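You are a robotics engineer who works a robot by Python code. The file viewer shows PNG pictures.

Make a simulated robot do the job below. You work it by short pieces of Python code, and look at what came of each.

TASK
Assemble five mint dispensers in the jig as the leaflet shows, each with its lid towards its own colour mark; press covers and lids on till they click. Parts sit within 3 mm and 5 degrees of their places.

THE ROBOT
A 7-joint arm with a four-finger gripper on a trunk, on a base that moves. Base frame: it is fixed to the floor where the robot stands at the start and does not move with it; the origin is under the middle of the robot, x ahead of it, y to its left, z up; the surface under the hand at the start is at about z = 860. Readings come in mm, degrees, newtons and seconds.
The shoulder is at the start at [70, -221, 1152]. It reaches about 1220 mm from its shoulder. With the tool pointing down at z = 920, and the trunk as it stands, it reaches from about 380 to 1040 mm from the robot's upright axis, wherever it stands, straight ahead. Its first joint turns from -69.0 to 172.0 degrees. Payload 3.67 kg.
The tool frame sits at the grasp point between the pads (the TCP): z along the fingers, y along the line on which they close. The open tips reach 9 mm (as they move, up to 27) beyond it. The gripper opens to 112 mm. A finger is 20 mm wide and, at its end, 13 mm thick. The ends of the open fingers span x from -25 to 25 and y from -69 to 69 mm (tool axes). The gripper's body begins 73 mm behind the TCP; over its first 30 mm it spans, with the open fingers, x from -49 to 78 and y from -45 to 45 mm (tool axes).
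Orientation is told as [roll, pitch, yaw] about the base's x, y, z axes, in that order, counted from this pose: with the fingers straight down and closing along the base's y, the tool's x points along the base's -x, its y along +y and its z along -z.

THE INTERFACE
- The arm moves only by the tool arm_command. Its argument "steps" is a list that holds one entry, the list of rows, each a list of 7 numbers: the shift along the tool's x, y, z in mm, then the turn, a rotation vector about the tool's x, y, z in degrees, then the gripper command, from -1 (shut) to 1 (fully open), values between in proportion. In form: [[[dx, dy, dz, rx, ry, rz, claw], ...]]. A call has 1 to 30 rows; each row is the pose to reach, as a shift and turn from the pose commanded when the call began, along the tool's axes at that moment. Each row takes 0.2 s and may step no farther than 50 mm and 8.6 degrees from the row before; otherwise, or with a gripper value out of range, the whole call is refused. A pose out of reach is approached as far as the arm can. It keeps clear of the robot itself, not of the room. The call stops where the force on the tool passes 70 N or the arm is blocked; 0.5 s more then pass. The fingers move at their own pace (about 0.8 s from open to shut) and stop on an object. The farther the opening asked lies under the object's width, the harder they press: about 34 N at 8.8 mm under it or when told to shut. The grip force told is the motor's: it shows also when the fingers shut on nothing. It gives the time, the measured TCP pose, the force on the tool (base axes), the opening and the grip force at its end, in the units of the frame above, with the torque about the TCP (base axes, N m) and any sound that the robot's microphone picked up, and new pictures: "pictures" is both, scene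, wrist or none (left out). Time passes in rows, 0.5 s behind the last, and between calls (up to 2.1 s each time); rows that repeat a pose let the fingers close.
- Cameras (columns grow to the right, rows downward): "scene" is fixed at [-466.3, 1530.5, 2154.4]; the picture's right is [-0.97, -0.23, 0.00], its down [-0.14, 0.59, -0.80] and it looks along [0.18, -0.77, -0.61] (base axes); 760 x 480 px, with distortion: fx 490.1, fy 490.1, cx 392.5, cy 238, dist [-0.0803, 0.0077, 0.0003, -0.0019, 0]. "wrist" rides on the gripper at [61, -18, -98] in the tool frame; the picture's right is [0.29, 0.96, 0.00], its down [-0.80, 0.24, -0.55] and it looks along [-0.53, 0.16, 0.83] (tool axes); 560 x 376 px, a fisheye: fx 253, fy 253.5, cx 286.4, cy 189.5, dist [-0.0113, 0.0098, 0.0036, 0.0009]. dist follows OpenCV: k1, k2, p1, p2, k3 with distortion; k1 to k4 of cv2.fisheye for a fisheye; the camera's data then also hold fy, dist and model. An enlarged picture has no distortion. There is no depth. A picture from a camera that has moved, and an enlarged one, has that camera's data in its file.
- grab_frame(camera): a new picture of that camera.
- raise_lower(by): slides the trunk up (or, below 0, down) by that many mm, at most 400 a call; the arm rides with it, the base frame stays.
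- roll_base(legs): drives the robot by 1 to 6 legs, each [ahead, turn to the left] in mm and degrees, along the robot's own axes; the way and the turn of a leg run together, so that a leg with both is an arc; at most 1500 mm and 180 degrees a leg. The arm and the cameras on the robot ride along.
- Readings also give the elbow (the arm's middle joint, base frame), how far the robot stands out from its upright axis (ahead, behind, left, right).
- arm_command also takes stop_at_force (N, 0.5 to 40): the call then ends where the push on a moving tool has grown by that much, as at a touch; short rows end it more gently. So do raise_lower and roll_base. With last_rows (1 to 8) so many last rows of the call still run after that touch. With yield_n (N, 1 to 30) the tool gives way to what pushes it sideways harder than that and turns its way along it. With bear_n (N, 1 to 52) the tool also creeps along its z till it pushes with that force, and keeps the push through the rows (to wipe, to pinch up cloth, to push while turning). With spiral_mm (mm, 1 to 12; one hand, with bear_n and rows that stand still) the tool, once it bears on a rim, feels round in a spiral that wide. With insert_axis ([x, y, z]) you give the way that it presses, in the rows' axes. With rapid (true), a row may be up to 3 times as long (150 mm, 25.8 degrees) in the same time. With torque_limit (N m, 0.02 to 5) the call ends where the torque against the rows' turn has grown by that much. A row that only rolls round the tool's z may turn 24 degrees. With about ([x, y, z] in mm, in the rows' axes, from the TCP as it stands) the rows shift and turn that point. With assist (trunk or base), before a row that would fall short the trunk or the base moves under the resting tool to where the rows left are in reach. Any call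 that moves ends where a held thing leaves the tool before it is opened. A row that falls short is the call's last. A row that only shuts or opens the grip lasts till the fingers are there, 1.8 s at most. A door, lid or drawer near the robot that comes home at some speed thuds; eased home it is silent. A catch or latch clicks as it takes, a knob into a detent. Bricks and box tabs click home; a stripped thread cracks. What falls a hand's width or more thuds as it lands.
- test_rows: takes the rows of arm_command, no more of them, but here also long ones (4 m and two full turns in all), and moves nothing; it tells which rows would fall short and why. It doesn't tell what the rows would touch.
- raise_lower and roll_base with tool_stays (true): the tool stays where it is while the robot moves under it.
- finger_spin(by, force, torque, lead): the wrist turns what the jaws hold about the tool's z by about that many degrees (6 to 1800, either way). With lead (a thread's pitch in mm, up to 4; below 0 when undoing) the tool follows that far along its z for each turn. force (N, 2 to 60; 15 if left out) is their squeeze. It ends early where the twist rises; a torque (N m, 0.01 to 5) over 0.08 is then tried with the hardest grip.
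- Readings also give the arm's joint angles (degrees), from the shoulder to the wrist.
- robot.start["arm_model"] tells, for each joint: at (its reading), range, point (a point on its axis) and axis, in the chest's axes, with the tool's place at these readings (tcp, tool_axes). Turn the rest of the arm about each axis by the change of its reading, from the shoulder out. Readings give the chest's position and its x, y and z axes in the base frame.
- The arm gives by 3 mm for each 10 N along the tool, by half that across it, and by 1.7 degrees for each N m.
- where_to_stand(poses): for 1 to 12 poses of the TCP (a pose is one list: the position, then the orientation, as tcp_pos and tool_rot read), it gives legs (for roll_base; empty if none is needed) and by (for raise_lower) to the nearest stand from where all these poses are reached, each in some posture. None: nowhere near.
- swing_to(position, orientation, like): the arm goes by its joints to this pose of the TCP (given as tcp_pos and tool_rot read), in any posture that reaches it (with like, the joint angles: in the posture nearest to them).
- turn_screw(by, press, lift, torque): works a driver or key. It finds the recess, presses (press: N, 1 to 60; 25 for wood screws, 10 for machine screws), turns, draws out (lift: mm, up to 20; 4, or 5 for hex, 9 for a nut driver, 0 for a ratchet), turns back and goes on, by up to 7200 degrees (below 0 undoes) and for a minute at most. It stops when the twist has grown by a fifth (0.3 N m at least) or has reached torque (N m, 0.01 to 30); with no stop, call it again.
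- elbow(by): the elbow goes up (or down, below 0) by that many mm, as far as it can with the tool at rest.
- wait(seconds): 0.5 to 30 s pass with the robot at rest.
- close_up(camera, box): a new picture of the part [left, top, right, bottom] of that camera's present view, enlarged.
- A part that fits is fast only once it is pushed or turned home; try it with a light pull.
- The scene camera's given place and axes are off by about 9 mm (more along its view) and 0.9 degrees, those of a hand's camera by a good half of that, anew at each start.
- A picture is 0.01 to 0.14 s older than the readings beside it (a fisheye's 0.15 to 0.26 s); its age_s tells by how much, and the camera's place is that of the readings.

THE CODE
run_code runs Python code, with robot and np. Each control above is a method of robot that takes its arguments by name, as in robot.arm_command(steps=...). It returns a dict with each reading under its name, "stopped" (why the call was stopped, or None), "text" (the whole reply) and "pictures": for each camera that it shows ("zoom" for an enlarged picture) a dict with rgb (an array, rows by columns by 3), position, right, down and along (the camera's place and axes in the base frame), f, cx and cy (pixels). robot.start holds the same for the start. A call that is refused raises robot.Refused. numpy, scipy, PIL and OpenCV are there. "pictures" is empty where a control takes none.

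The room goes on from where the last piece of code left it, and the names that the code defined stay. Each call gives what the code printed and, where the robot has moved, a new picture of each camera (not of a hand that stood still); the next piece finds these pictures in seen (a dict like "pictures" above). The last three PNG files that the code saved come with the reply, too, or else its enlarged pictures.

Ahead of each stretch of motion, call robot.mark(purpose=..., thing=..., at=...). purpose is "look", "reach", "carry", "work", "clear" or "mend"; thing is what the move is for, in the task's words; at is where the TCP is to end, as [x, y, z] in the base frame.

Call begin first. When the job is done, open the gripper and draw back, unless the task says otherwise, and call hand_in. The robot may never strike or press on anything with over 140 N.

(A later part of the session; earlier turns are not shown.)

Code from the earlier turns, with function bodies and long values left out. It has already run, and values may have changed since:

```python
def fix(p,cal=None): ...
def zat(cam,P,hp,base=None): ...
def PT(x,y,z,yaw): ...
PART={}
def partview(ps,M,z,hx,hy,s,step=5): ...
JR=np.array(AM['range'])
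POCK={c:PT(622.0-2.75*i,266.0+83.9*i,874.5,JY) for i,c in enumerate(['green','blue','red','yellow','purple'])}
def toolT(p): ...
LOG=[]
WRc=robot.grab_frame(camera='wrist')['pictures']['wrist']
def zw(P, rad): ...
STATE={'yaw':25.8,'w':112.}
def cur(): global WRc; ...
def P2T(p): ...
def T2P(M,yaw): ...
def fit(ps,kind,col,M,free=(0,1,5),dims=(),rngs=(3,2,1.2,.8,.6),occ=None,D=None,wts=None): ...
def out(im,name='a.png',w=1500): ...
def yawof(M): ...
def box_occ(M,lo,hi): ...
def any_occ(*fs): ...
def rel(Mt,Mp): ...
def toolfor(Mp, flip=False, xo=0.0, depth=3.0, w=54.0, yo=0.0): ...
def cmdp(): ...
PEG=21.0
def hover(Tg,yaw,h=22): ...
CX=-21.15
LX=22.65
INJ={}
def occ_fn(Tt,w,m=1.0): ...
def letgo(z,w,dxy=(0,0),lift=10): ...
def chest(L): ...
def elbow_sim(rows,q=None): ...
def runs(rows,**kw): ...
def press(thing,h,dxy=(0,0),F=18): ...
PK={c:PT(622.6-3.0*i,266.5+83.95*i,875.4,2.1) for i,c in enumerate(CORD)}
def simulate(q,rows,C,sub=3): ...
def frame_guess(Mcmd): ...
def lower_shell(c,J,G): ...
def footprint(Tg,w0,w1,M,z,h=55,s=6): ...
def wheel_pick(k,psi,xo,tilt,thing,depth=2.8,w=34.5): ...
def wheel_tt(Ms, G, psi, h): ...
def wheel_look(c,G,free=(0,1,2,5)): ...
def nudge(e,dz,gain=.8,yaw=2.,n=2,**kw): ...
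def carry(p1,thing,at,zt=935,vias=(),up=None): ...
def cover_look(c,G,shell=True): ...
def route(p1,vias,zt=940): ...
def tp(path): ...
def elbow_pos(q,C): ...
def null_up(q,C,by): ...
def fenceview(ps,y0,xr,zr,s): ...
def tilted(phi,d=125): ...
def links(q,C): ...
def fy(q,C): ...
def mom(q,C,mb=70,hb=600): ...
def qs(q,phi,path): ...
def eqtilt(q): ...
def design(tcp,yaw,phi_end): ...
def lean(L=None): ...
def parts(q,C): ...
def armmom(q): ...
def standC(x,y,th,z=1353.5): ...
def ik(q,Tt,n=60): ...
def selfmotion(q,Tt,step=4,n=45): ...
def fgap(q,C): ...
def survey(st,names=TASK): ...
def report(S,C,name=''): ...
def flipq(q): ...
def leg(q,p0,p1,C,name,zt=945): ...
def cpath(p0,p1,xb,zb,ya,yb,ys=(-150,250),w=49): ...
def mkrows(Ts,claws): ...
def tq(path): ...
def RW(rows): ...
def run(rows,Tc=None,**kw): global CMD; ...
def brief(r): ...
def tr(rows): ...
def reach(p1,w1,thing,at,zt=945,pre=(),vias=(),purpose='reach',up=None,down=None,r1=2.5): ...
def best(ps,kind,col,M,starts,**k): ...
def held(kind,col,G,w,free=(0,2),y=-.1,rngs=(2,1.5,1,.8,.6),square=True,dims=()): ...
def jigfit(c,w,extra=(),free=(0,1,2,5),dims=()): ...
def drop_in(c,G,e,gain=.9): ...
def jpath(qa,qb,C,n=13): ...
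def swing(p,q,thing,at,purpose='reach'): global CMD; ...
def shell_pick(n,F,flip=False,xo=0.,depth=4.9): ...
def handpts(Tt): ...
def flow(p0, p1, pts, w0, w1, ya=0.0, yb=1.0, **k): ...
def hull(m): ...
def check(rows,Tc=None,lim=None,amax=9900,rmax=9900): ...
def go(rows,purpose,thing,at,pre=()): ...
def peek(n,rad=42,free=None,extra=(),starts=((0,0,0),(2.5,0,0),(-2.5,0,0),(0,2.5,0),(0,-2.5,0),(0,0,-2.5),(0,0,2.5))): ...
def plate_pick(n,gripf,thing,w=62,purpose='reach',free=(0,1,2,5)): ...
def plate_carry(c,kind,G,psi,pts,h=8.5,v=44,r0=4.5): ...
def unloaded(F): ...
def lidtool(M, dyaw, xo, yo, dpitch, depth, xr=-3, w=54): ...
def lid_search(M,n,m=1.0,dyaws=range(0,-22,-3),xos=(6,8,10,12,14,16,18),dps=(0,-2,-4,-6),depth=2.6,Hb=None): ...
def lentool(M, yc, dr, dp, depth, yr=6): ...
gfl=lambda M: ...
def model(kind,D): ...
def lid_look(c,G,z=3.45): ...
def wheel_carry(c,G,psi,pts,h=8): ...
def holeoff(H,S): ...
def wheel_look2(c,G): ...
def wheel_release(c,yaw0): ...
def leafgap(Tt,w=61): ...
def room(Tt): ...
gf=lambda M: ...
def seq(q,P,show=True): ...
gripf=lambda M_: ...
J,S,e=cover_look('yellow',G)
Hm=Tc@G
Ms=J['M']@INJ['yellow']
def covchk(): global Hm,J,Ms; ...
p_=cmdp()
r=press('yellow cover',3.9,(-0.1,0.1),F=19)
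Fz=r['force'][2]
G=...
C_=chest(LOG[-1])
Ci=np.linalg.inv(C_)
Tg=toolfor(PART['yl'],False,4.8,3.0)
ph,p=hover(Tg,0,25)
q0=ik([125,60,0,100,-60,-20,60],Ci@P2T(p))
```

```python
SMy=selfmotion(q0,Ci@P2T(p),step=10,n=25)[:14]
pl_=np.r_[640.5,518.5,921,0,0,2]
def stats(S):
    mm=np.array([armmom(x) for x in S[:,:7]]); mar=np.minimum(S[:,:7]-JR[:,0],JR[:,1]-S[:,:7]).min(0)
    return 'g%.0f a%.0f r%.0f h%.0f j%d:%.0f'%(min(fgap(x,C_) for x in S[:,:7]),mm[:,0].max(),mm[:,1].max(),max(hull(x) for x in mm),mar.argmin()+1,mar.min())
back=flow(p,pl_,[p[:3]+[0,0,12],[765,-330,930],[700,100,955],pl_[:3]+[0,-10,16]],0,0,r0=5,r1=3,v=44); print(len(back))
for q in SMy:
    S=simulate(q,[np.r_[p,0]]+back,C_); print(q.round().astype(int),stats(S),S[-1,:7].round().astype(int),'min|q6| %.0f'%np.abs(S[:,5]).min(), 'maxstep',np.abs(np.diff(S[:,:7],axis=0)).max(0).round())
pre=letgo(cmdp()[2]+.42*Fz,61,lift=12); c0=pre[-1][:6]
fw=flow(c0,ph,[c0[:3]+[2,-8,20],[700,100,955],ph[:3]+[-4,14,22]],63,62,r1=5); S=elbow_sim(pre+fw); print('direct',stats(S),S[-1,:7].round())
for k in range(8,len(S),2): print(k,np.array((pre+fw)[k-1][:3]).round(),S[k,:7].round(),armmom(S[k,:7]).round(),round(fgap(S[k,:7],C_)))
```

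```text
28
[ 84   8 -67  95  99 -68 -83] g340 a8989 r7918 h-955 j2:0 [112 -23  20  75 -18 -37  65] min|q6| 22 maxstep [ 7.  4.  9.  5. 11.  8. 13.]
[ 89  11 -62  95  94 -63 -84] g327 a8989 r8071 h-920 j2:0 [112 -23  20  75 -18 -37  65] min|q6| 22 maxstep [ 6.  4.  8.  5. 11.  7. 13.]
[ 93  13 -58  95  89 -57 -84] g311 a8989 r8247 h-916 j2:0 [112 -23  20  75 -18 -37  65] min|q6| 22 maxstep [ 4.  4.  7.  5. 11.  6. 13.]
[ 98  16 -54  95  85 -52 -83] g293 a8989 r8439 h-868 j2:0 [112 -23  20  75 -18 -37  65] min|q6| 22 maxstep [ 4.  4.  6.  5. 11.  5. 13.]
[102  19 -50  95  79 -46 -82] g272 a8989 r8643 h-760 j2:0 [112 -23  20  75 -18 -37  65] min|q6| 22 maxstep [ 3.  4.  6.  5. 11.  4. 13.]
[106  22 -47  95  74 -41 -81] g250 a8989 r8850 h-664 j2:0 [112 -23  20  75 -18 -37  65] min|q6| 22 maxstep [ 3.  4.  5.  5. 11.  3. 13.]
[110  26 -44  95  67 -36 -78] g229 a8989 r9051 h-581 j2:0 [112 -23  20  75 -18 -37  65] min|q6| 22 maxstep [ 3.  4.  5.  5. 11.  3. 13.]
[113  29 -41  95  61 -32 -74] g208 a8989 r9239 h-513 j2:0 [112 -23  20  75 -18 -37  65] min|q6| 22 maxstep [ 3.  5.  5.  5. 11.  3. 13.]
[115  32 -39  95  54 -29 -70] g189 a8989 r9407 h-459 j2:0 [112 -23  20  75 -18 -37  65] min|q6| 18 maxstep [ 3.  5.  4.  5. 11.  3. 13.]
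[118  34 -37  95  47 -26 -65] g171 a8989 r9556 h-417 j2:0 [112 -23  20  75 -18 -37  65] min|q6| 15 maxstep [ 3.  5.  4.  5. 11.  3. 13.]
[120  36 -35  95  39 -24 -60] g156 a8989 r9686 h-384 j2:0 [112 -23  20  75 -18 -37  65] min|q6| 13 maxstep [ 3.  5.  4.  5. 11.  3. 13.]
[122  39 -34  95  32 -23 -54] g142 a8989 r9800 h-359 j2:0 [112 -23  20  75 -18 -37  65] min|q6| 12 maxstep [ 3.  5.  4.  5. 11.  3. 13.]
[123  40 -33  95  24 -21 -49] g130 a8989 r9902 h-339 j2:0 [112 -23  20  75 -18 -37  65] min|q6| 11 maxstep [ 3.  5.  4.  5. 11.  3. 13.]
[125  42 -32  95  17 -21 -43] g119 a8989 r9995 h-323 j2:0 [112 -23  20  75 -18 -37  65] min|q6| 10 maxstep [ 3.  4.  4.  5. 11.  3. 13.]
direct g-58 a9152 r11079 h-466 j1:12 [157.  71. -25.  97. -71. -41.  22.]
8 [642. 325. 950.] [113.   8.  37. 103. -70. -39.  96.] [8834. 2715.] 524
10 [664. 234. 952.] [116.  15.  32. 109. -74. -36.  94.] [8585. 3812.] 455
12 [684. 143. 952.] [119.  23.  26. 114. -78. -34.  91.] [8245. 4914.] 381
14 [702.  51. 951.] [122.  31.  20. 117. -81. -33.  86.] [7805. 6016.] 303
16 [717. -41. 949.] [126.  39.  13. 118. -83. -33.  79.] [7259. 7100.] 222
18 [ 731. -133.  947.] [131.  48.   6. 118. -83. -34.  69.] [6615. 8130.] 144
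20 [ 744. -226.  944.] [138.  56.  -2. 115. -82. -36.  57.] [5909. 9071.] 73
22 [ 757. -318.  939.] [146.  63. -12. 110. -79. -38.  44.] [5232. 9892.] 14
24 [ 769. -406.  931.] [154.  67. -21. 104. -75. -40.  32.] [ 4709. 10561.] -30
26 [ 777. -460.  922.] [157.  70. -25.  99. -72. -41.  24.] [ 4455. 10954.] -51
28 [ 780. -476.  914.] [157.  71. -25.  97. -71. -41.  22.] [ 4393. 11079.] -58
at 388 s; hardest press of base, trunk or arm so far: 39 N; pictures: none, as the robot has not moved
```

```python
for pa_xyz,pb_xyz in [([690,120,985],[745,-240,985]),([660,300,985],[745,-240,985]),([640,420,985],[745,-240,985]),([700,60,990],[735,-170,990])]:
    pa=c0.copy(); pa[:3]=pa_xyz; pa[3:]=[0,0,1]; pb=ph.copy(); pb[:3]=pb_xyz
    ra=flow(c0,pa,[c0[:3]+[2,-8,20]],63,62,r1=2); Sa=elbow_sim(pre+ra); qa=Sa[-1,:7]; print(pa_xyz,pb_xyz,len(ra),qa.round())
    rb=flow(pb,ph,[ph[:3]+[-4,18,22]],62,62,r0=2,r1=5,v=40)
    for ql in SMy[3:9]:
        qb=simulate(ql,[np.r_[p,0]]+rb[::-1]+[np.r_[pb,0]],C_)[-1,:7]; o=jpath(qa,qb,C_,25); S=simulate(qb,[np.r_[pb,0]]+rb+[np.r_[p,0]],C_)
        print('  ',qb.round().astype(int),'low %.0f tilt %.0f leaf %.0f wall %.0f gap %.0f a%.0f r%.0f'%(o[:,6].min(),np.nanmax(o[:,3]),o[:,4].min(),o[:,5].min(),o[:,9].min(),o[:,7].max(),o[:,8].max()),'h%.0f'%max(hull(x) for x in o[:,7:9]),'|',stats(S))
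```

```text
[690, 120, 985] [745, -240, 985] 11 [122.  26.  26. 116. -76. -37.  88.]
   [110  -9 -51 116  86 -50 -75] low 867 tilt 43 leaf 194 wall 333 gap 344 a8077 r5345 h-1381 | g293 a8077 r8439 h-868 j2:14
   [114  -5 -46 116  82 -44 -74] low 874 tilt 38 leaf 194 wall 333 gap 344 a8029 r5499 h-1392 | g272 a7994 r8642 h-760 j2:18
   [118  -1 -42 116  77 -38 -72] low 881 tilt 34 leaf 194 wall 333 gap 344 a8029 r5769 h-1408 | g251 a7889 r8849 h-664 j2:22
   [122   3 -38 116  72 -32 -69] low 889 tilt 30 leaf 194 wall 333 gap 344 a8029 r6048 h-1408 | g229 a7770 r9050 h-582 j2:26
   [124   6 -35 116  66 -28 -66] low 896 tilt 26 leaf 194 wall 333 gap 344 a8029 r6308 h-1408 | g208 a7647 r9238 h-513 j4:28
   [127  10 -33 116  60 -24 -61] low 901 tilt 23 leaf 194 wall 333 gap 344 a8029 r6536 h-1408 | g189 a7531 r9407 h-459 j4:28
[660, 300, 985] [745, -240, 985] 7 [116.  12.  38. 104. -68. -42.  93.]
   [110  -9 -51 116  86 -50 -75] low 841 tilt 43 leaf 211 wall 333 gap 487 a8771 r5220 h-1234 | g293 a8077 r8439 h-868 j2:14
   [114  -5 -46 116  82 -44 -74] low 851 tilt 38 leaf 207 wall 333 gap 487 a8771 r5488 h-1234 | g272 a7994 r8642 h-760 j2:18
   [118  -1 -42 116  77 -38 -72] low 862 tilt 33 leaf 204 wall 333 gap 467 a8771 r5769 h-1234 | g251 a7889 r8849 h-664 j2:22
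   [122   3 -38 116  72 -32 -69] low 873 tilt 29 leaf 198 wall 333 gap 441 a8771 r6048 h-1234 | g229 a7770 r9050 h-582 j2:26
   [124   6 -35 116  66 -28 -66] low 883 tilt 26 leaf 192 wall 333 gap 416 a8771 r6308 h-1234 | g208 a7647 r9238 h-513 j4:28
   [127  10 -33 116  60 -24 -61] low 891 tilt 23 leaf 187 wall 332 gap 393 a8771 r6536 h-1233 | g189 a7531 r9407 h-459 j4:28
[640, 420, 985] [745, -240, 985] 5 [111.   3.  44.  93. -63. -47.  93.]
   [110  -9 -51 116  86 -50 -75] low 823 tilt 42 leaf 186 wall 333 gap 518 a9112 r5220 h-1268 | g293 a8077 r8439 h-868 j2:14
   [114  -5 -46 116  82 -44 -74] low 836 tilt 37 leaf 183 wall 333 gap 494 a9112 r5488 h-1268 | g272 a7994 r8642 h-760 j2:18
   [118  -1 -42 116  77 -38 -72] low 850 tilt 32 leaf 180 wall 332 gap 467 a9112 r5769 h-1218 | g251 a7889 r8849 h-664 j2:22
   [122   3 -38 116  72 -32 -69] low 863 tilt 28 leaf 173 wall 329 gap 441 a9112 r6048 h-1161 | g229 a7770 r9050 h-582 j2:26
   [124   6 -35 116  66 -28 -66] low 875 tilt 25 leaf 168 wall 325 gap 416 a9112 r6308 h-1112 | g208 a7647 r9238 h-513 j4:28
   [127  10 -33 116  60 -24 -61] low 884 tilt 22 leaf 163 wall 319 gap 393 a9112 r6536 h-1072 | g189 a7531 r9407 h-459 j4:28
[700, 60, 990] [735, -170, 990] 12 [125.  32.  22. 118. -78. -37.  84.]
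   [112 -16 -47 119  86 -49 -69] low 886 tilt 43 leaf 190 wall 341 gap 289 a8075 r6024 h-1557 | g293 a8092 r8439 h-868 j2:7
   [116 -12 -42 119  83 -43 -69] low 892 tilt 38 leaf 190 wall 341 gap 289 a8023 r6024 h-1557 | g272 a8025 r8642 h-761 j2:11
   [120  -8 -38 119  78 -37 -67] low 898 tilt 34 leaf 190 wall 341 gap 289 a7950 r6024 h-1557 | g251 a7950 r8849 h-664 j2:15
   [123  -4 -34 119  73 -31 -65] low 905 tilt 30 leaf 190 wall 341 gap 289 a7864 r6024 h-1557 | g229 a7864 r9050 h-582 j2:19
   [125   0 -31 119  68 -27 -61] low 911 tilt 26 leaf 190 wall 341 gap 289 a7774 r6024 h-1557 | g208 a7774 r9238 h-514 j2:23
   [127   4 -28 119  62 -23 -57] low 914 tilt 24 leaf 190 wall 341 gap 289 a7686 r6024 h-1557 | g189 a7686 r9407 h-459 j4:25
at 388 s; hardest press of base, trunk or arm so far: 39 N; pictures: none, as the robot has not moved
```

```python
for pa_xyz,pb_xyz in [([700,70,1015],[740,-200,1015]),([700,40,1010],[735,-160,1010])]:
    pa=c0.copy(); pa[:3]=pa_xyz; pa[3:]=[0,0,1]; pb=ph.copy(); pb[:3]=pb_xyz
    ra=flow(c0,pa,[c0[:3]+[2,-8,20]],63,62,r1=2); Sa=elbow_sim(pre+ra); qa=Sa[-1,:7]; print(pa_xyz,pb_xyz,len(ra),qa.round(),stats(Sa))
    rb=flow(pb,ph,[ph[:3]+[-4,18,24]],62,62,r0=2,r1=5,v=40)
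    for ql in SMy[5:9]:
        qb=simulate(ql,[np.r_[p,0]]+rb[::-1]+[np.r_[pb,0]],C_)[-1,:7]; o=jpath(qa,qb,C_,25); S=simulate(qb,[np.r_[pb,0]]+rb+[np.r_[p,0]],C_)
        print('  ',qb.round().astype(int),'tcp min %.0f low %.0f tilt %.0f leaf %.0f wall %.0f gap %.0f a%.0f r%.0f'%(o[:,2].min(),o[:,6].min(),np.nanmax(o[:,3]),o[:,4].min(),o[:,5].min(),o[:,9].min(),o[:,7].max(),o[:,8].max()),'h%.0f'%max(hull(x) for x in o[:,7:9]),'|',stats(S))
print([ (L['clock'],L['joint angles']) for L in LOG if 'joint angles' in L and L['joint angles'][2]<-20][::3])
X=handpts(P2T(p)); print(X.min(0).round(),X.max(0).round())
```

```text
[700, 70, 1015] [740, -200, 1015] 12 [127.  33.  24. 119. -76. -40.  83.] g282 a9152 r6000 h-1342 j2:15
   [121  -7 -42 119  76 -39 -68] tcp min 954 low 913 tilt 35 leaf 202 wall 337 gap 282 a7870 r6000 h-1609 | g251 a7870 r8849 h-664 j2:16
   [124  -3 -38 119  71 -34 -65] tcp min 958 low 919 tilt 31 leaf 202 wall 337 gap 282 a7770 r6000 h-1611 | g229 a7770 r9050 h-582 j2:20
   [127   1 -35 119  66 -30 -62] tcp min 962 low 925 tilt 28 leaf 202 wall 337 gap 282 a7666 r6000 h-1611 | g208 a7666 r9238 h-514 j2:24
   [129   4 -32 119  60 -26 -57] tcp min 966 low 929 tilt 25 leaf 202 wall 337 gap 282 a7639 r6000 h-1611 | g189 a7566 r9407 h-459 j4:25
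[700, 40, 1010] [735, -160, 1010] 13 [128.  35.  21. 120. -77. -39.  82.] g260 a9152 r6309 h-1360 j2:15
   [121 -10 -39 119  77 -39 -65] tcp min 959 low 917 tilt 35 leaf 201 wall 340 gap 260 a7913 r6309 h-1695 | g251 a7914 r8849 h-664 j2:13
   [124  -6 -35 119  72 -33 -62] tcp min 962 low 923 tilt 31 leaf 201 wall 340 gap 260 a7832 r6309 h-1702 | g229 a7832 r9050 h-582 j2:17
   [127  -2 -32 119  67 -29 -59] tcp min 965 low 929 tilt 27 leaf 201 wall 340 gap 260 a7748 r6309 h-1712 | g208 a7748 r9237 h-514 j2:21
   [129   1 -29 119  61 -25 -55] tcp min 969 low 932 tilt 25 leaf 201 wall 340 gap 260 a7665 r6309 h-1712 | g189 a7665 r9407 h-459 j2:24
[(20.5, [128.2, 35.8, -28.4, 104.6, 12.1, -16.3, 40.9]), (53.5, [143.4, 54.8, -30.1, 109.6, -22.2, -18.2, -4.4]), (88.6, [127.7, 29.2, -30.7, 137.4, -30.0, 16.8, 9.2]), (91.2, [124.2, 28.4, -29.2, 136.0, -32.2, 18.3, 6.1]), (104.3, [140.1, 43.4, -44.3, 125.6, -16.6, -4.5, 15.7]), (107.1, [137.5, 44.5, -42.6, 124.3, -16.4, -3.6, 15.8]), (109.0, [138.2, 45.0, -42.9, 124.3, -16.6, -4.1, 15.5]), (111.7, [137.6, 44.5, -42.7, 125.5, -16.2, -2.2, 15.9]), (147.3, [153.0, 65.7, -28.9, 85.7, 127.8, 39.6, -151.0]), (157.9, [125.5, 0.2, -26.4, 117.0, 63.2, -23.7, -27.3]), (163.4, [115.8, 29.5, -40.3, 90.3, 47.8, -34.2, -47.8]), (188.2, [127.3, 17.8, -32.6, 109.4, 43.2, -23.3, -50.3]), (193.4, [105.2, 25.1, -35.4, 72.4, 44.0, -42.6, -33.6])]
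[ 692. -535.  862.] [ 830. -418. 1039.]
at 388 s; hardest press of base, trunk or arm so far: 39 N; pictures: none, as the robot has not moved
```

```python
z=zat('scene',PART['yl'][:3,3],45); z2=zat('scene',PART['yl'][:3,3],18); out([z['rgb'],z2['rgb']],w=1600)
```

```text
at 388 s; hardest press of base, trunk or arm so far: 39 N; pictures: a.png
```

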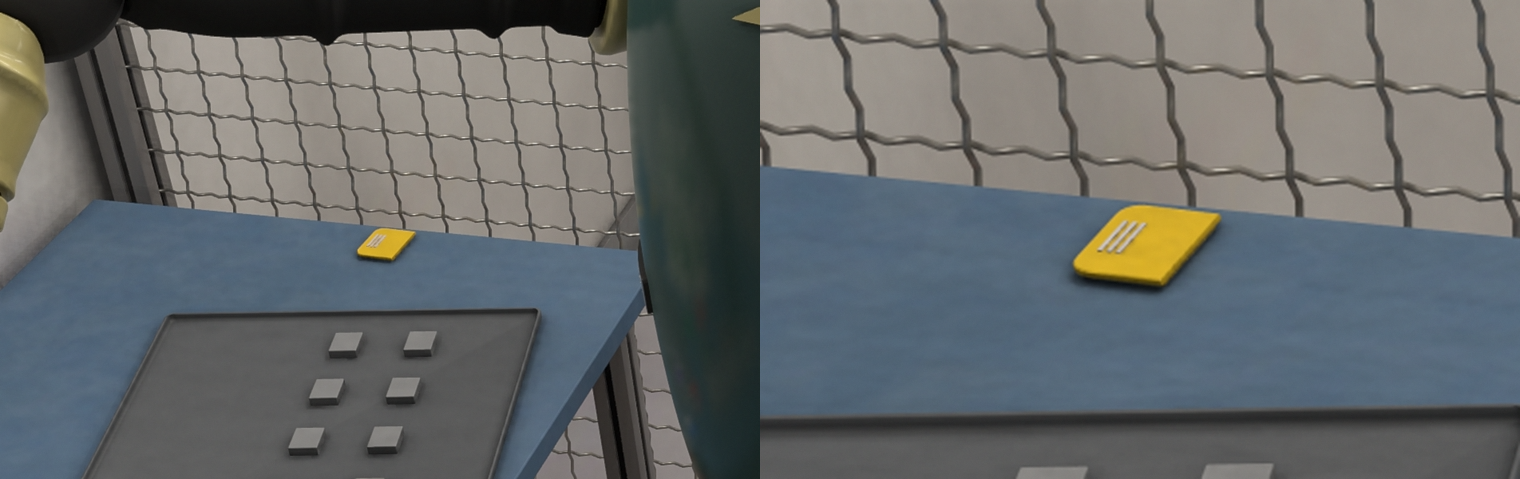

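```python
pa=c0.copy(); pa[:3]=[700,40,1010]; pa[3:]=[0,0,1]; pb=ph.copy(); pb[:3]=[735,-160,1010]
ra=flow(c0,pa,[c0[:3]+[2,-8,20]],63,63,r1=2.5)
rb=flow(pb,ph,[ph[:3]+[-4,18,24]],63,63,r0=2,r1=5,v=40)
qb=simulate(SMy[6],[np.r_[p,0]]+rb[::-1]+[np.r_[pb,0]],C_)[-1,:7]
r=go(ra,'reach','yellow lid',p,pre)
r=swing(pb,qb,'yellow lid',p)
rb=flow(cmdp(),ph,[ph[:3]+[-4,18,24]],63,63,r0=2,r1=5,v=40); print(len(rb))
g,m=report(elbow_sim(rb+[np.r_[p,62]]),chest(LOG[-1])); print(tr(rb+[np.r_[p,62]]))
```

```text
t 389.8 [591.7, 516.9, 926.4] [0.7, -0.2, 2.0] F [-0.6, 0.2, 0.0] Tq [-0.02, -0.02, 0.03] w 65.8 g 0.0 el 144.9  []
check 14 gap 264 max ahead 9133 right 6289 over hull -1370 end q [128.  34.  20. 120. -77. -38.  82.] least margin j2 15
   leaflet 201 wall 369 low 906
t 392.7 [700.4, 38.7, 1008.8] [0.4, -0.1, 1.3] F [0.0, 0.4, 0.3] Tq [0.01, 0.0, 0.01] w 63.1 g 0.1 el -257.9  []
t 393.2 [700.5, 38.6, 1008.6] [0.3, -0.1, 1.2] F [-0.9, -0.4, -0.4] Tq [-0.02, 0.02, 0.01] w 63.1 g 0.0 el -259.3  ['mean force: [0.22, 0.0, 0.42]']
   meas-cmd [ 1.34 -2.08 -0.95  0.18 -0.27  0.23]
swing: leaflet 200 wall 340 low 925 gap 262 mom 7832.0 6314.0
t 398.1 [734.6, -160.8, 1009.6] [0.1, 0.1, 0.0] F [-0.4, 0.4, -0.5] Tq [0.01, 0.01, 0.0] w 63.1 g 0.0 el 44.3  []
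lean right 0.01 ahead 0.02 q [125.5, -3.2, -32.8, 119.4, 69.3, -30.1, -60.8]
12
      14 gap 216 max ahead 7796 right 9188 over hull -518 end q [111.  28. -42.  95.  64. -34. -76.] least margin j2 20
every row is in reach
at 398 s; hardest press of base, trunk or arm so far: 39 N; pictures: scene, wrist
```

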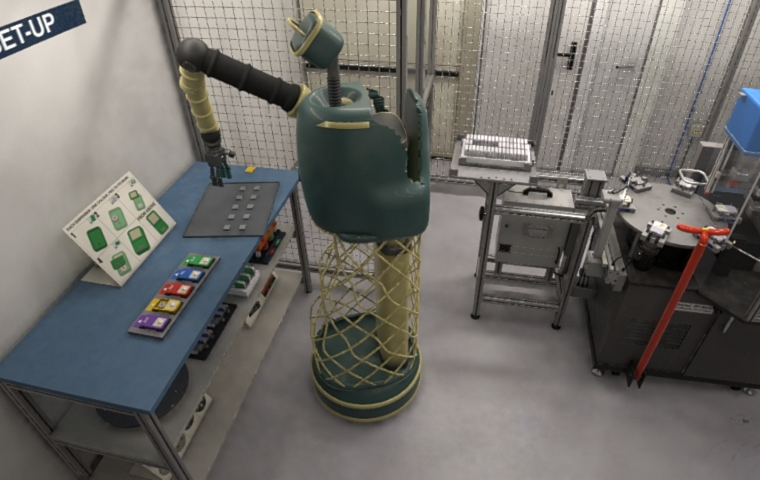

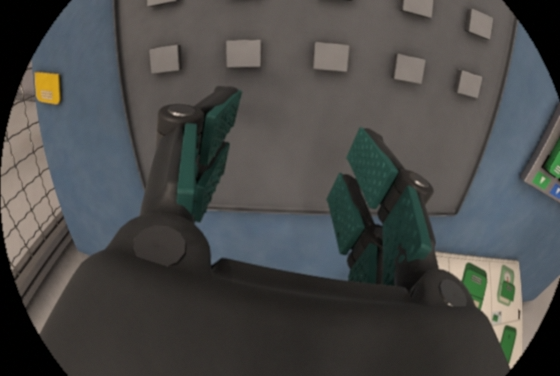

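```python
r=go(rb,'reach','yellow lid',p); lean()
F=peek('yl',46,free=(0,1,2,5)); Tc=toolT(WRc); print('in tool',(np.linalg.inv(Tc)@F['M'])[:3,3].round(2))
Hq=held('lid','yellow',np.linalg.inv(Tc)@F['M'],r['grip_width'],free=(0,1,2,5),square=False,rngs=(1.2,.8,.6)); print((Tc@Hq['G'])[:3,3].round(2),yawof(Tc@Hq['G']))
out([zw(F['M'][:3,3],70)['rgb']],w=800)
```

```text
check 13 gap 221 max ahead 7796 right 9116 over hull -581 end q [113.  27. -44.  96.  63. -35. -75.] least margin j2 20
   leaflet 233 wall 306 low 887
t 401.5 [778.4, -476.1, 915.1] [0.1, 0.1, 0.0] F [0.1, -0.9, 0.1] Tq [-0.02, -0.04, 0.02] w 63.1 g 0.1 el -204.6  []
t 402.0 [778.4, -476.2, 914.9] [0.1, 0.2, 0.0] F [-0.3, -0.1, 0.1] Tq [0.03, 0.01, -0.03] w 63.1 g 0.1 el -204.6  ['mean force: [0.19, 0.3, -0.32]']
   meas-cmd [-0.61  0.35  0.7   0.17 -0.03 -0.16]
lean right 0.05 ahead 0.02 q [113.7, 26.4, -44.1, 96.9, 62.5, -35.0, -75.3]
   scores [133, 133, 83, 63, 133, 133, 133]
yl pos [ 775.58 -479.22  866.  ] yaw 0.39 tilt 0.0 (n [0. 0. 1.]) n 140 med 0.04 inl 0.98
in tool [ 4.01 -3.24 48.37]
held: pos [ 3.92 -3.18 48.69] x-axis [-1.      0.0055  0.0006] normal [-0.0006  0.0029 -1.    ] n 270 med 0.03 inl 1.00 
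[ 775.67 -479.17  865.69] 0.3040736425773451
at 402 s; hardest press of base, trunk or arm so far: 39 N; pictures: scene, wrist, a.png
```

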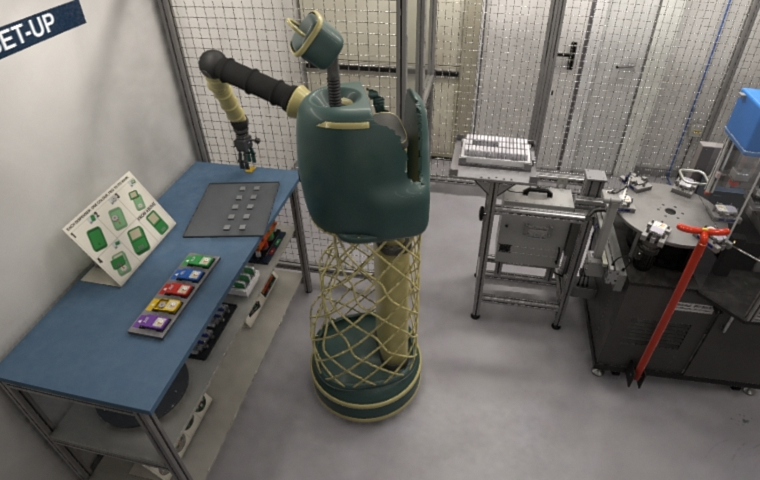

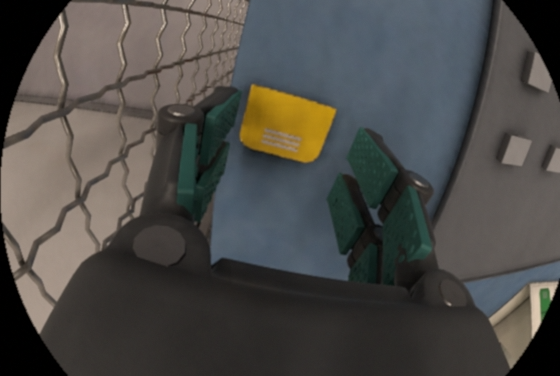

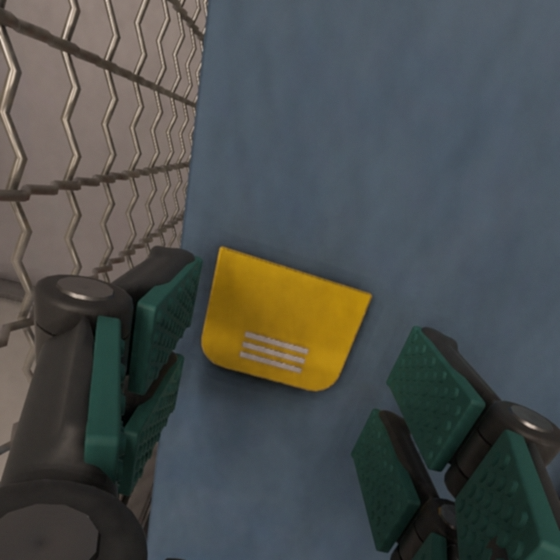

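```python
PART['yl']=Tc@Hq['G']; gripf=lambda M_: toolfor(M_,False,4.8,3.15)
H=plate_pick('yl',gripf,'yellow lid',w=62); G=H['G']; lean()
```

```text
move [  0.91  -3.02 -26.16   0.     0.     0.16] 5
t 403.2 [781.4, -478.2, 887.2] [0.2, 0.2, 0.0] F [-0.1, 0.2, 0.2] Tq [0.02, 0.0, -0.01] w 62.4 g 0.0 el -214.4  []
t 403.7 [781.5, -478.3, 887.6] [0.1, 0.2, 0.0] F [0.1, 0.1, 0.7] Tq [0.0, 0.0, -0.01] w 62.4 g 0.0 el -214.4  ['mean force: [-0.38, 0.09, -0.17]']
   meas-cmd [-0.18  1.03 -0.18  0.16  0.   -0.34]
   scores [140, 140, 84, 140, 140, 140, 140]
yl pos [ 776.4  -478.07  864.73] yaw 0.35 tilt 0.0 (n [ 0. -0.  1.]) n 140 med 0.04 inl 1.00
held: pos [ 4.38  0.36 22.9 ] x-axis [-1.      0.0072 -0.    ] normal [ 0.0001  0.0028 -1.    ] n 270 med 0.03 inl 0.99 
trim [ 0.42  0.46 -0.36  0.   -0.    0.08]
t 404.6 [780.2, -477.9, 887.8] [0.1, 0.2, 0.5] F [-1.0, 1.6, 1.9] Tq [-0.04, 0.0, 0.01] w 54.1 g 27.1 el -213.9  ['mean force: [-0.49, 0.28, 0.81]']
t 405.1 [780.2, -478.0, 887.8] [0.1, 0.2, 0.5] F [-0.5, 0.3, 1.6] Tq [0.0, -0.02, -0.03] w 54.1 g 26.9 el -213.9  ['mean force: [0.0, 0.52, 2.35]']
   meas-cmd [-0.57 -0.41  0.14  0.28  0.07  0.09]
planned [ 4.8   0.   22.54] [ 0.  0. -1.]
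held: pos [ 4.51 -0.16 22.84] x-axis [-0.9999  0.0029  0.0128] normal [-0.0128  0.0022 -0.9999] n 242 med 0.02 inl 0.98 
depth at pads [np.float64(3.09), np.float64(2.97), np.float64(2.75), np.float64(2.64)]
lean right 0.04 ahead 0.01 q [111.0, 27.9, -42.1, 94.7, 63.3, -34.2, -76.2]
at 405 s; hardest press of base, trunk or arm so far: 39 N; pictures: scene, wrist, 1900_zoom.png, 1901_zoom.png, 1902_zoom.png
```

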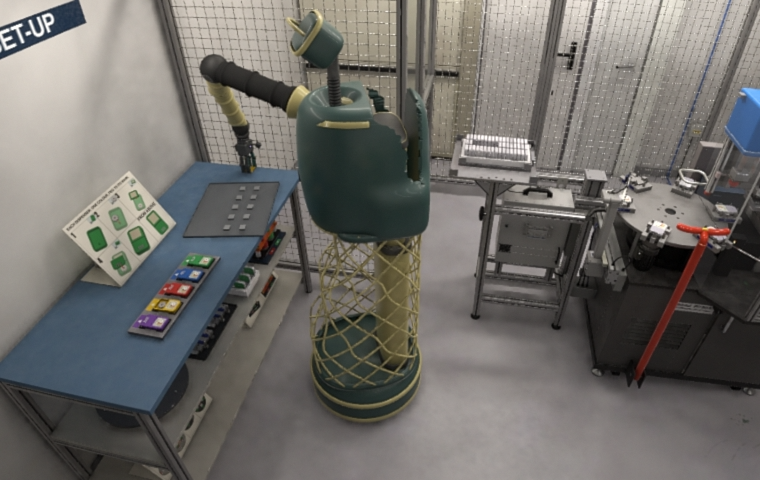

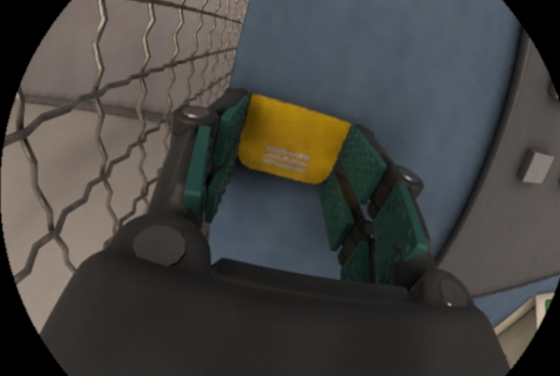

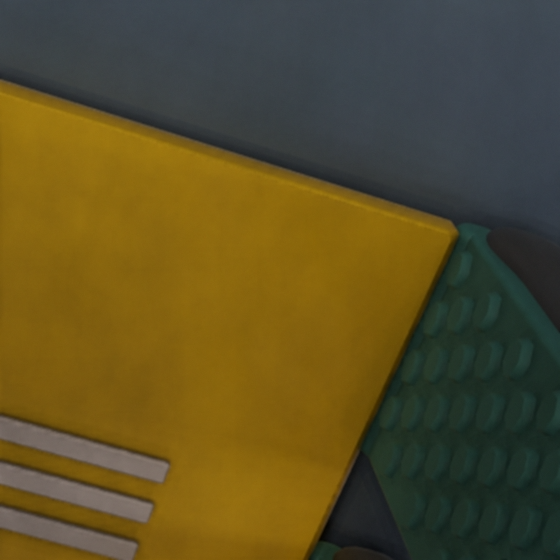

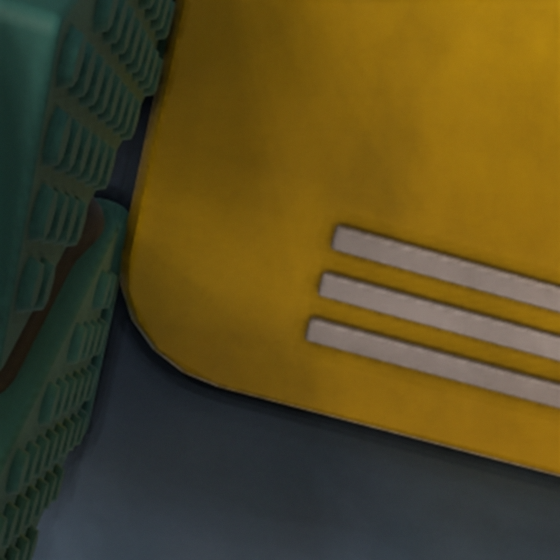

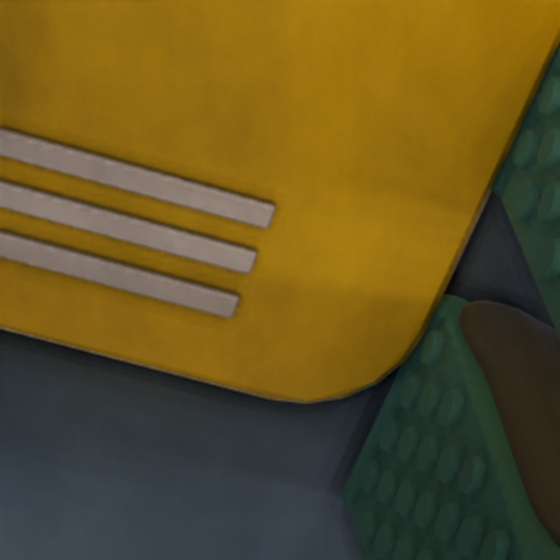

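```python
G0=G.copy(); c='yellow'; Mh=PK[c]@INJ[c]@PT(LX,0,3.4,0); p1=T2P(Mh@PT(0,0,8.5,0)@np.linalg.inv(G0),2); c0=cmdp(); w=STATE['w']
pts=[[768,-340,930],[700,100,955]]
rows=flow(c0,p1,[c0[:3]+[0,0,12],*pts,p1[:3]+[0,-10,16]],w,w,.03,.95,r0=5,r1=3.5,v=44); print(len(rows),p1.round(1))
S=elbow_sim(rows); print(stats(S)); print(robot.test_rows(steps=[RW(rows)])['text'][:600])
print(np.c_[np.array(rows)[:,:3],S[1:]].round().astype(int))
```

```text
28 [640.4 519.6 922.    0.1  -0.7   2.2]
g212 a8974 r9219 h-501 j2:0
every row is in reach
[[ 781 -477  891  111   28  -42   95   64  -34  -76  681 -213 1502]
 [ 780 -467  898  112   27  -42   96   64  -34  -76  679 -204 1510]
 [ 778 -447  905  113   25  -42   99   64  -33  -76  678 -190 1521]
 [ 776 -418  913  115   23  -41  101   65  -32  -75  674 -170 1535]
 [ 771 -380  920  116   20  -40  104   66  -30  -75  670 -146 1550]
 [ 766 -338  926  117   17  -38  107   68  -28  -74  664 -118 1563]
 [ 760 -295  930  118   14  -35  110   69  -27  -73  656  -91 1575]
 [ 754 -253  934  119   10  -33  112   71  -25  -71  648  -63 1584]
 [ 748 -211  937  120    7  -30  114   72  -24  -69  638  -33 1592]
 [ 741 -169  940  120    4  -28  116   73  -23  -67  626   -3 1598]
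 [ 735 -126  942  121    0  -26  117   74  -23  -64  612   29 1603]
 [ 728  -84  944  121   -4  -23  117   75  -23  -60  595   63 1605]
 [ 722  -42  946  122   -8  -21  118   75  -23  -56  576   97 1605]
 [ 715    1  948  122  -13  -19  117   75  -24  -51  554  132 1604]
 [ 709   43  949  122  -17  -18  116   75  -25  -46  529  165 1600]
 [ 703   86  950  122  -22  -17  115   74  -26  -40  502  197 1595]
 [ 696  128  950  123  -23  -13  113   68  -25  -32  489  205 1600]
 [ 690  170  950  124  -23   -8  111   60  -23  -21  484  205 1606]
 [ 684  213  949  125  -23   -4  109   50  -21   -8  480  207 1608]
 [ 677  255  948  125  -23    0  106   38  -21    5  479  208 1607]
 [ 671  298  947  124  -23    4  102   27  -21   18  479  211 1602]
 [ 665  340  945  123  -23    7   98   16  -22   31  482  214 1595]
 [ 659  383  943  122  -23   10   94    6  -25   42  486  218 1583]
 [ 653  425  940  120  -23   13   89   -3  -27   51  491  222 1568]
 [ 647  467  935  117  -23   17   84  -11  -31   58  498  227 1548]
 [ 643  497  931  115  -23   19   80  -16  -34   63  503  231 1530]
 [ 641  515  926  113  -23   20   77  -19  -35   66  507  234 1516]
 [ 640  520  922  112  -23   21   76  -20  -36   66  509  235 1510]]
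at 405 s; hardest press of base, trunk or arm so far: 39 N; pictures: scene, wrist
```

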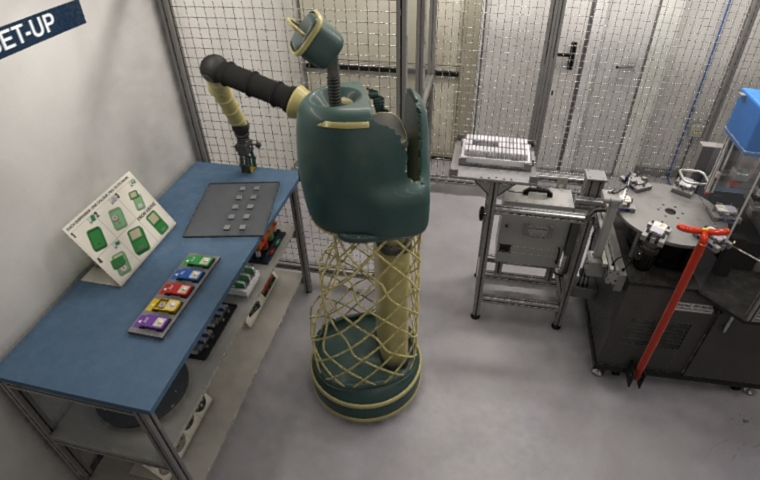

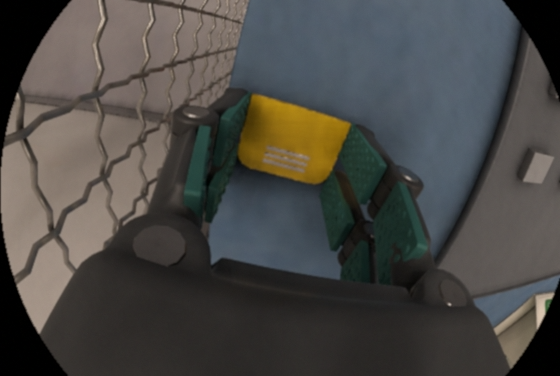

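```python
r=go(rows,'carry','yellow lid',p1[:3]-[0,0,8.5]); lean(); assert r['grip_width']>52
H=held('lid','yellow',G0,54,free=(0,1,2,3,4,5),square=False); print('pick G',G0[:3,3].round(2),G0[:3,0].round(4),G0[:3,2].round(4))
C,e=lid_look('yellow',G0)
```

```text
check 29 gap 213 max ahead 8974 right 9219 over hull -501 end q [112. -23.  21.  76. -20. -36.  66.] least margin j2 0
   leaflet 156 wall 305 low 864
t 408.7 [780.2, -478.9, 889.0] [0.1, 0.2, 0.5] F [0.1, -0.2, -0.1] Tq [0.01, 0.02, 0.01] w 54.1 g 26.9 el -508.3 stopped in row 2: the arm was blocked (forearm on something  ['the forearm leant on something, up to 36 N']
t 409.2 [780.2, -478.9, 889.0] [0.1, 0.2, 0.5] F [-0.5, 0.6, 0.7] Tq [0.01, 0.0, -0.03] w 54.1 g 26.6 el -508.3  ['mean force: [0.11, -0.01, -0.2]', 'the forearm leant on something, up to 6 N']
   meas-cmd [-0.29  0.44 -0.95  0.22  0.05  0.15]
lean right 0.02 ahead 0.04 q [141.8, 63.4, -22.2, 94.7, -55.5, -30.4, 12.2]
held: pos [ 4.63 -0.18 22.83] x-axis [-0.9998  0.0047  0.0188] normal [-0.0188 -0.0006 -0.9998] n 243 med 0.03 inl 0.98 
pick G [ 4.51 -0.16 22.84] [-0.9999  0.0029  0.0128] [-0.0128  0.0022 -0.9999]
code150:3: RuntimeWarning: invalid value encountered in cast
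  print('   scores',np.round(sc).astype(int).tolist()); return Fs[int(np.argmax(sc))]
   scores [-9223372036854775808, -9223372036854775808, -9223372036854775808, -9223372036854775808, -9223372036854775808, -9223372036854775808]
jig yellow pos [613.01 518.64 873.95] yaw 2.03 tilt 0.0 (n [0. 0. 1.]) n 0 med nan inl nan
Traceback (most recent call last):
  File "code258", line 3, in <module>
    C,e=lid_look('yellow',G0)
        ~~~~~~~~^^^^^^^^^^^^^
  File "code201", line 5, in lid_look
    Mc=POCK[c]@INJ[c]@PT(CX,0,z,0); pz=fix(zw(Mc[:3,3],36)); C=best([pz],'coverlab',c,Mc,[(0,0,0),(1.2,0,0),(-1.2,0,0)],free=(0,1,5),occ=oc,rngs=(1.2,.8,.6))
                                           ~~^^^^^^^^^^^^^
  File "code25", line 23, in zw
    b=fix(WRc); d=np.linalg.norm(np.asarray(P)-b['position']); return zoom_at('wrist',b,P,max(30,rad/d*253*1.08))
                                                                      ~~~~~~~^^^^^^^^^^^^^^^^^^^^^^^^^^^^^^^^^^^^
  File "code4", line 8, in zoom_at
    return robot.close_up(camera=cam,box=[float(l),float(t),float(r),float(b)])['pictures']['zoom']
           ~~~~~~~~~~~~~~^^^^^^^^^^^^^^^^^^^^^^^^^^^^^^^^^^^^^^^^^^^^^^^^^^^^^^
Refused: 627.0049704355104 is not a number from 0 to 560
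at 409 s; hardest press of base, trunk or arm so far: 39 N; pictures: scene, wrist, 1912_zoom.png, 1913_zoom.png, 1914_zoom.png
```

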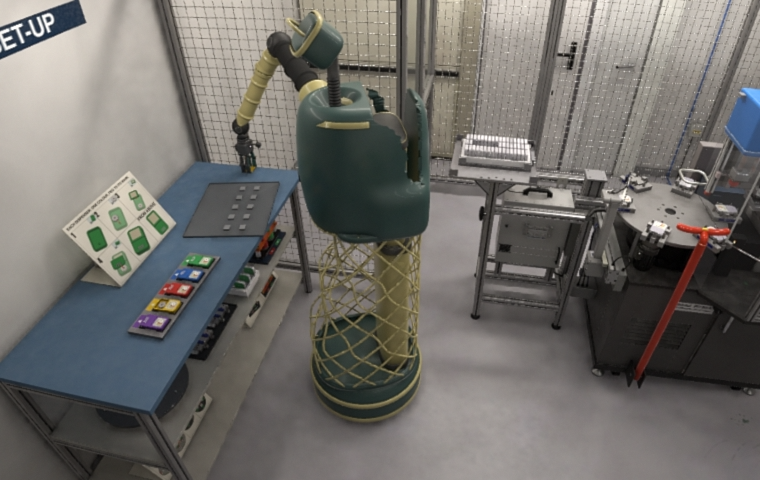

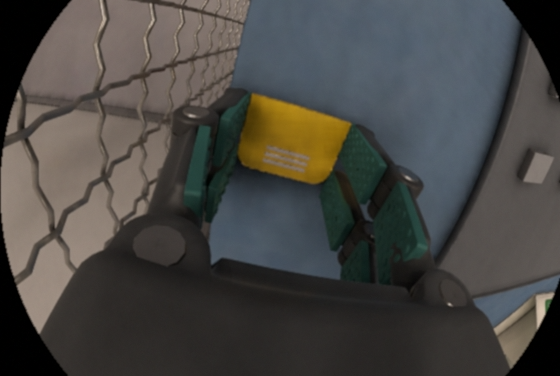

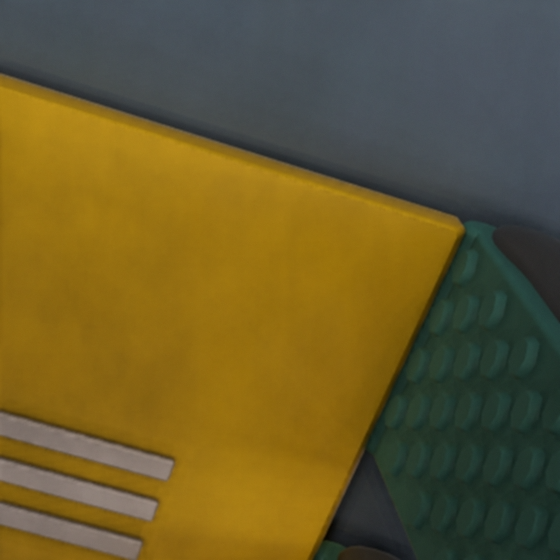

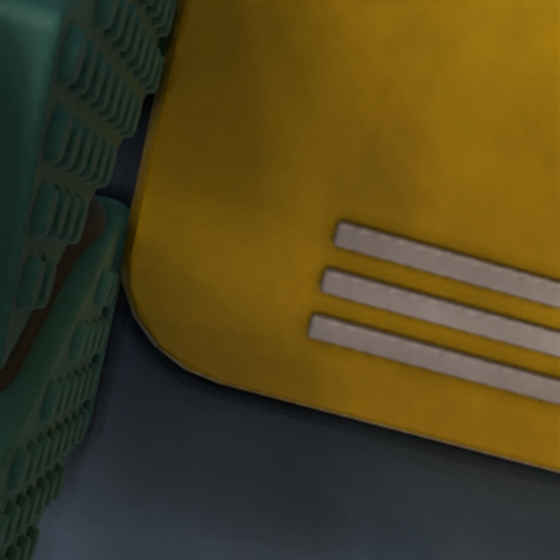

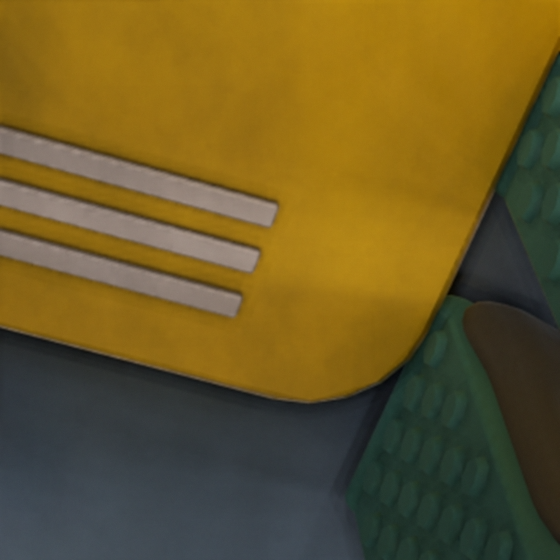

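```python
print(LOG[-2]['text']); print('-----'); print(LOG[-1]['text'])
print(cmdp(), LOG[-1]['tcp_pos'], LOG[-1]['tool_rot'])
C_=chest(LOG[-1]); qn=np.array(LOG[-1]['joint angles']); print(parts(qn,C_),armmom(qn),hull(armmom(qn)))
print([ (L['clock'],L['joint angles']) for L in LOG if 'joint angles' in L and 150<L['clock']<205][::2])
```

```text
clock: 408.7
tcp_pos: [780.2, -478.9, 889.0]
tool_rot: [0.1, 0.2, 0.5]
force: [0.1, -0.2, -0.1]
ft_torque: [0.01, 0.02, 0.01]
grip_width: 54.1
grasp_force: 26.9
joint angles: [141.8, 63.4, -22.2, 94.7, -55.5, -30.4, 12.1]
elbow: [523.2, -508.3, 1517.0]
joints allow a turn about the tool's z of: [250.0, -190.0]
the forearm leant on something, up to 36 N
trunk travel left (down, up): [-810.0, 30.0]
robot x, y, heading: [30.3, 26.7, 24.1]
stands out: [545.0, 280.0, 300.0, 825.0]
chest position: [29.0, 28.9, 1362.8]
chest axes: [[0.9141, 0.4055, -0.0007], [-0.4055, 0.9141, 0.0004], [0.0008, -0.0001, 1.0]]
hardest press of base, trunk or arm so far: 39 N
stops so far: 2
stopped in row 2: the arm was blocked (forearm on something outside); the commanded pose is now the measured one
-----
clock: 409.2
tcp_pos: [780.2, -478.9, 889.0]
tool_rot: [0.1, 0.2, 0.5]
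force: [-0.5, 0.6, 0.7]
mean force: [0.11, -0.01, -0.2]
ft_torque: [0.01, 0.0, -0.03]
grip_width: 54.1
grasp_force: 26.6
joint angles: [141.8, 63.4, -22.2, 94.7, -55.5, -30.4, 12.2]
elbow: [523.2, -508.3, 1517.0]
the forearm leant on something, up to 6 N
trunk travel left (down, up): [-810.0, 30.0]
robot x, y, heading: [30.3, 26.7, 24.1]
stands out: [545.0, 280.0, 300.0, 825.0]
chest position: [28.9, 28.9, 1362.9]
chest axes: [[0.9141, 0.4056, -0.0006], [-0.4056, 0.9141, 0.0004], [0.0008, -0.0001, 1.0]]
hardest press of base, trunk or arm so far: 39 N
stops so far: 2
[ 781.53638661 -479.40908331  889.66793046    0.00005684    0.00017645    0.37978903] [780.2, -478.9, 889.0] [0.1, 0.2, 0.5]
[-506.90959641 -533.34584786 -528.93285614 -518.63587547] [ 4983.09293301 10896.72558416] -293.0189621708043
[(152.4, [161.1, 70.8, 0.8, 137.7, 88.7, 63.9, -62.8]), (159.9, [125.1, -0.4, -26.9, 116.8, 63.4, -24.6, -27.2]), (163.4, [115.8, 29.5, -40.3, 90.3, 47.8, -34.2, -47.8]), (165.8, [113.7, 30.3, -38.9, 89.0, 48.5, -33.4, -48.1]), (174.7, [103.4, -13.6, 47.1, 80.8, -63.3, -49.0, -79.1]), (176.1, [103.4, -14.2, 46.6, 81.1, -63.8, -48.2, -78.1]), (178.5, [102.3, -14.1, 46.7, 80.5, -64.8, -48.4, -77.9]), (184.1, [131.7, 6.0, -0.7, 129.2, -55.2, -4.0, 4.0]), (191.0, [107.4, 24.3, -36.8, 74.1, 43.9, -43.2, -33.9]), (193.4, [105.2, 25.1, -35.4, 72.4, 44.0, -42.6, -33.6]), (201.2, [119.1, -6.9, 27.6, 112.6, -68.3, -22.2, -71.8]), (202.4, [118.8, -7.0, 27.3, 112.4, -68.4, -22.0, -71.8]), (204.7, [118.3, -7.6, 26.8, 112.0, -68.7, -21.5, -71.4])]
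at 409 s; hardest press of base, trunk or arm so far: 39 N; pictures: none, as the robot has not moved
```

```python
Tm,pm=cur(); print(pm.round(2))
CMD=P2T(np.r_[(pm[:3]+np.array(LOG[-1]['tcp_pos']))/2,0.1,0.2,0.5]); STATE['yaw']=0.5; STATE['w']=46.5
c0=cmdp(); w=46.5; pm1=np.r_[705,60,955,0.1,-0.2,1.2]
r1_=flow(c0,pm1,[c0[:3]+[0,6,12],[768,-340,930]],w,w,.03,.95,r0=9,r1=3,v=40); print(len(r1_))
S=elbow_sim(r1_); print(stats(S)); print(robot.test_rows(steps=[RW(r1_)])['text'][:600])
print(np.c_[np.array(r1_)[:,:3],S[1:],[fgap(q,C_) for q in S[1:,:7]],[armmom(q)[1] for q in S[1:,:7]]].round().astype(int))
r2_=flow(pm1,p1,[p1[:3]+[0,-12,18]],w,w,.03,.95,r0=3,r1=3.5,v=44); S2=simulate(S[-1,:7],[np.r_[pm1,0]]+r2_,C_); print(stats(S2),S2[-1].round())
```

```text
[ 781.24 -478.97  888.72    0.22    0.05    0.53]
20
g-7 a8098 r10882 h-298 j4:26
every row is in reach
[[  781  -478   891   142    63   -22    95   -56   -30    13   523  -508  1518    -6 10870]
 [  780  -473   895   142    62   -23    96   -55   -30    13   524  -505  1522    -2 10822]
 [  780  -463   900   142    61   -23    97   -55   -30    14   527  -499  1529     4 10733]
 [  778  -448   905   142    60   -22    98   -56   -29    16   532  -490  1537    14 10602]
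 [  777  -430   910   141    58   -22   100   -56   -28    18   539  -478  1547    27 10426]
 [  774  -406   915   141    56   -21   102   -56   -27    20   547  -462  1558    45 10204]
 [  771  -378   920   139    53   -20   104   -56   -25    23   558  -442  1569    67  9927]
 [  767  -346   924   138    50   -18   107   -56   -23    27   571  -416  1580    95  9589]
 [  762  -309   928   136    46   -17   109   -55   -21    31   586  -384  1591   129  9183]
 [  756  -270   931   134    42   -15   112   -55   -18    35   599  -347  1602   168  8729]
 [  750  -232   935   132    38   -13   114   -54   -16    39   611  -309  1611   208  8254]
 [  744  -193   938   131    33   -11   115   -53   -15    42   620  -270  1618   250  7763]
 [  738  -154   941   130    29    -9   116   -52   -13    45   625  -231  1624   289  7263]
 [  732  -115   943   129    25    -7   117   -50   -12    48   628  -193  1629   327  6761]
 [  726   -76   946   128    21    -5   118   -49   -12    51   629  -156  1632   364  6263]
 [  720   -37   949   127    18    -3   118   -47   -12    54   627  -122  1635   398  5772]
 [  714     2   951   127    14     0   117   -45   -12    56   623   -90  1637   430  5291]
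 [  709    34   953   127    12     2   117   -44   -12    58   618   -65  1637   455  4900]
 [  706    54   955   126    10     3   116   -43   -13    59   615   -51  1638   470  4671]
 [  705    60   955   126    10     4   116   -43   -13    59   614   -46  1638   474  4595]]
g474 a9080 r4595 h-1526 j2:3 [ 111.  -20.   25.   76.  -29.  -37.   72.  530.  217. 1503.]
at 409 s; hardest press of base, trunk or arm so far: 39 N; pictures: scene, wrist
```

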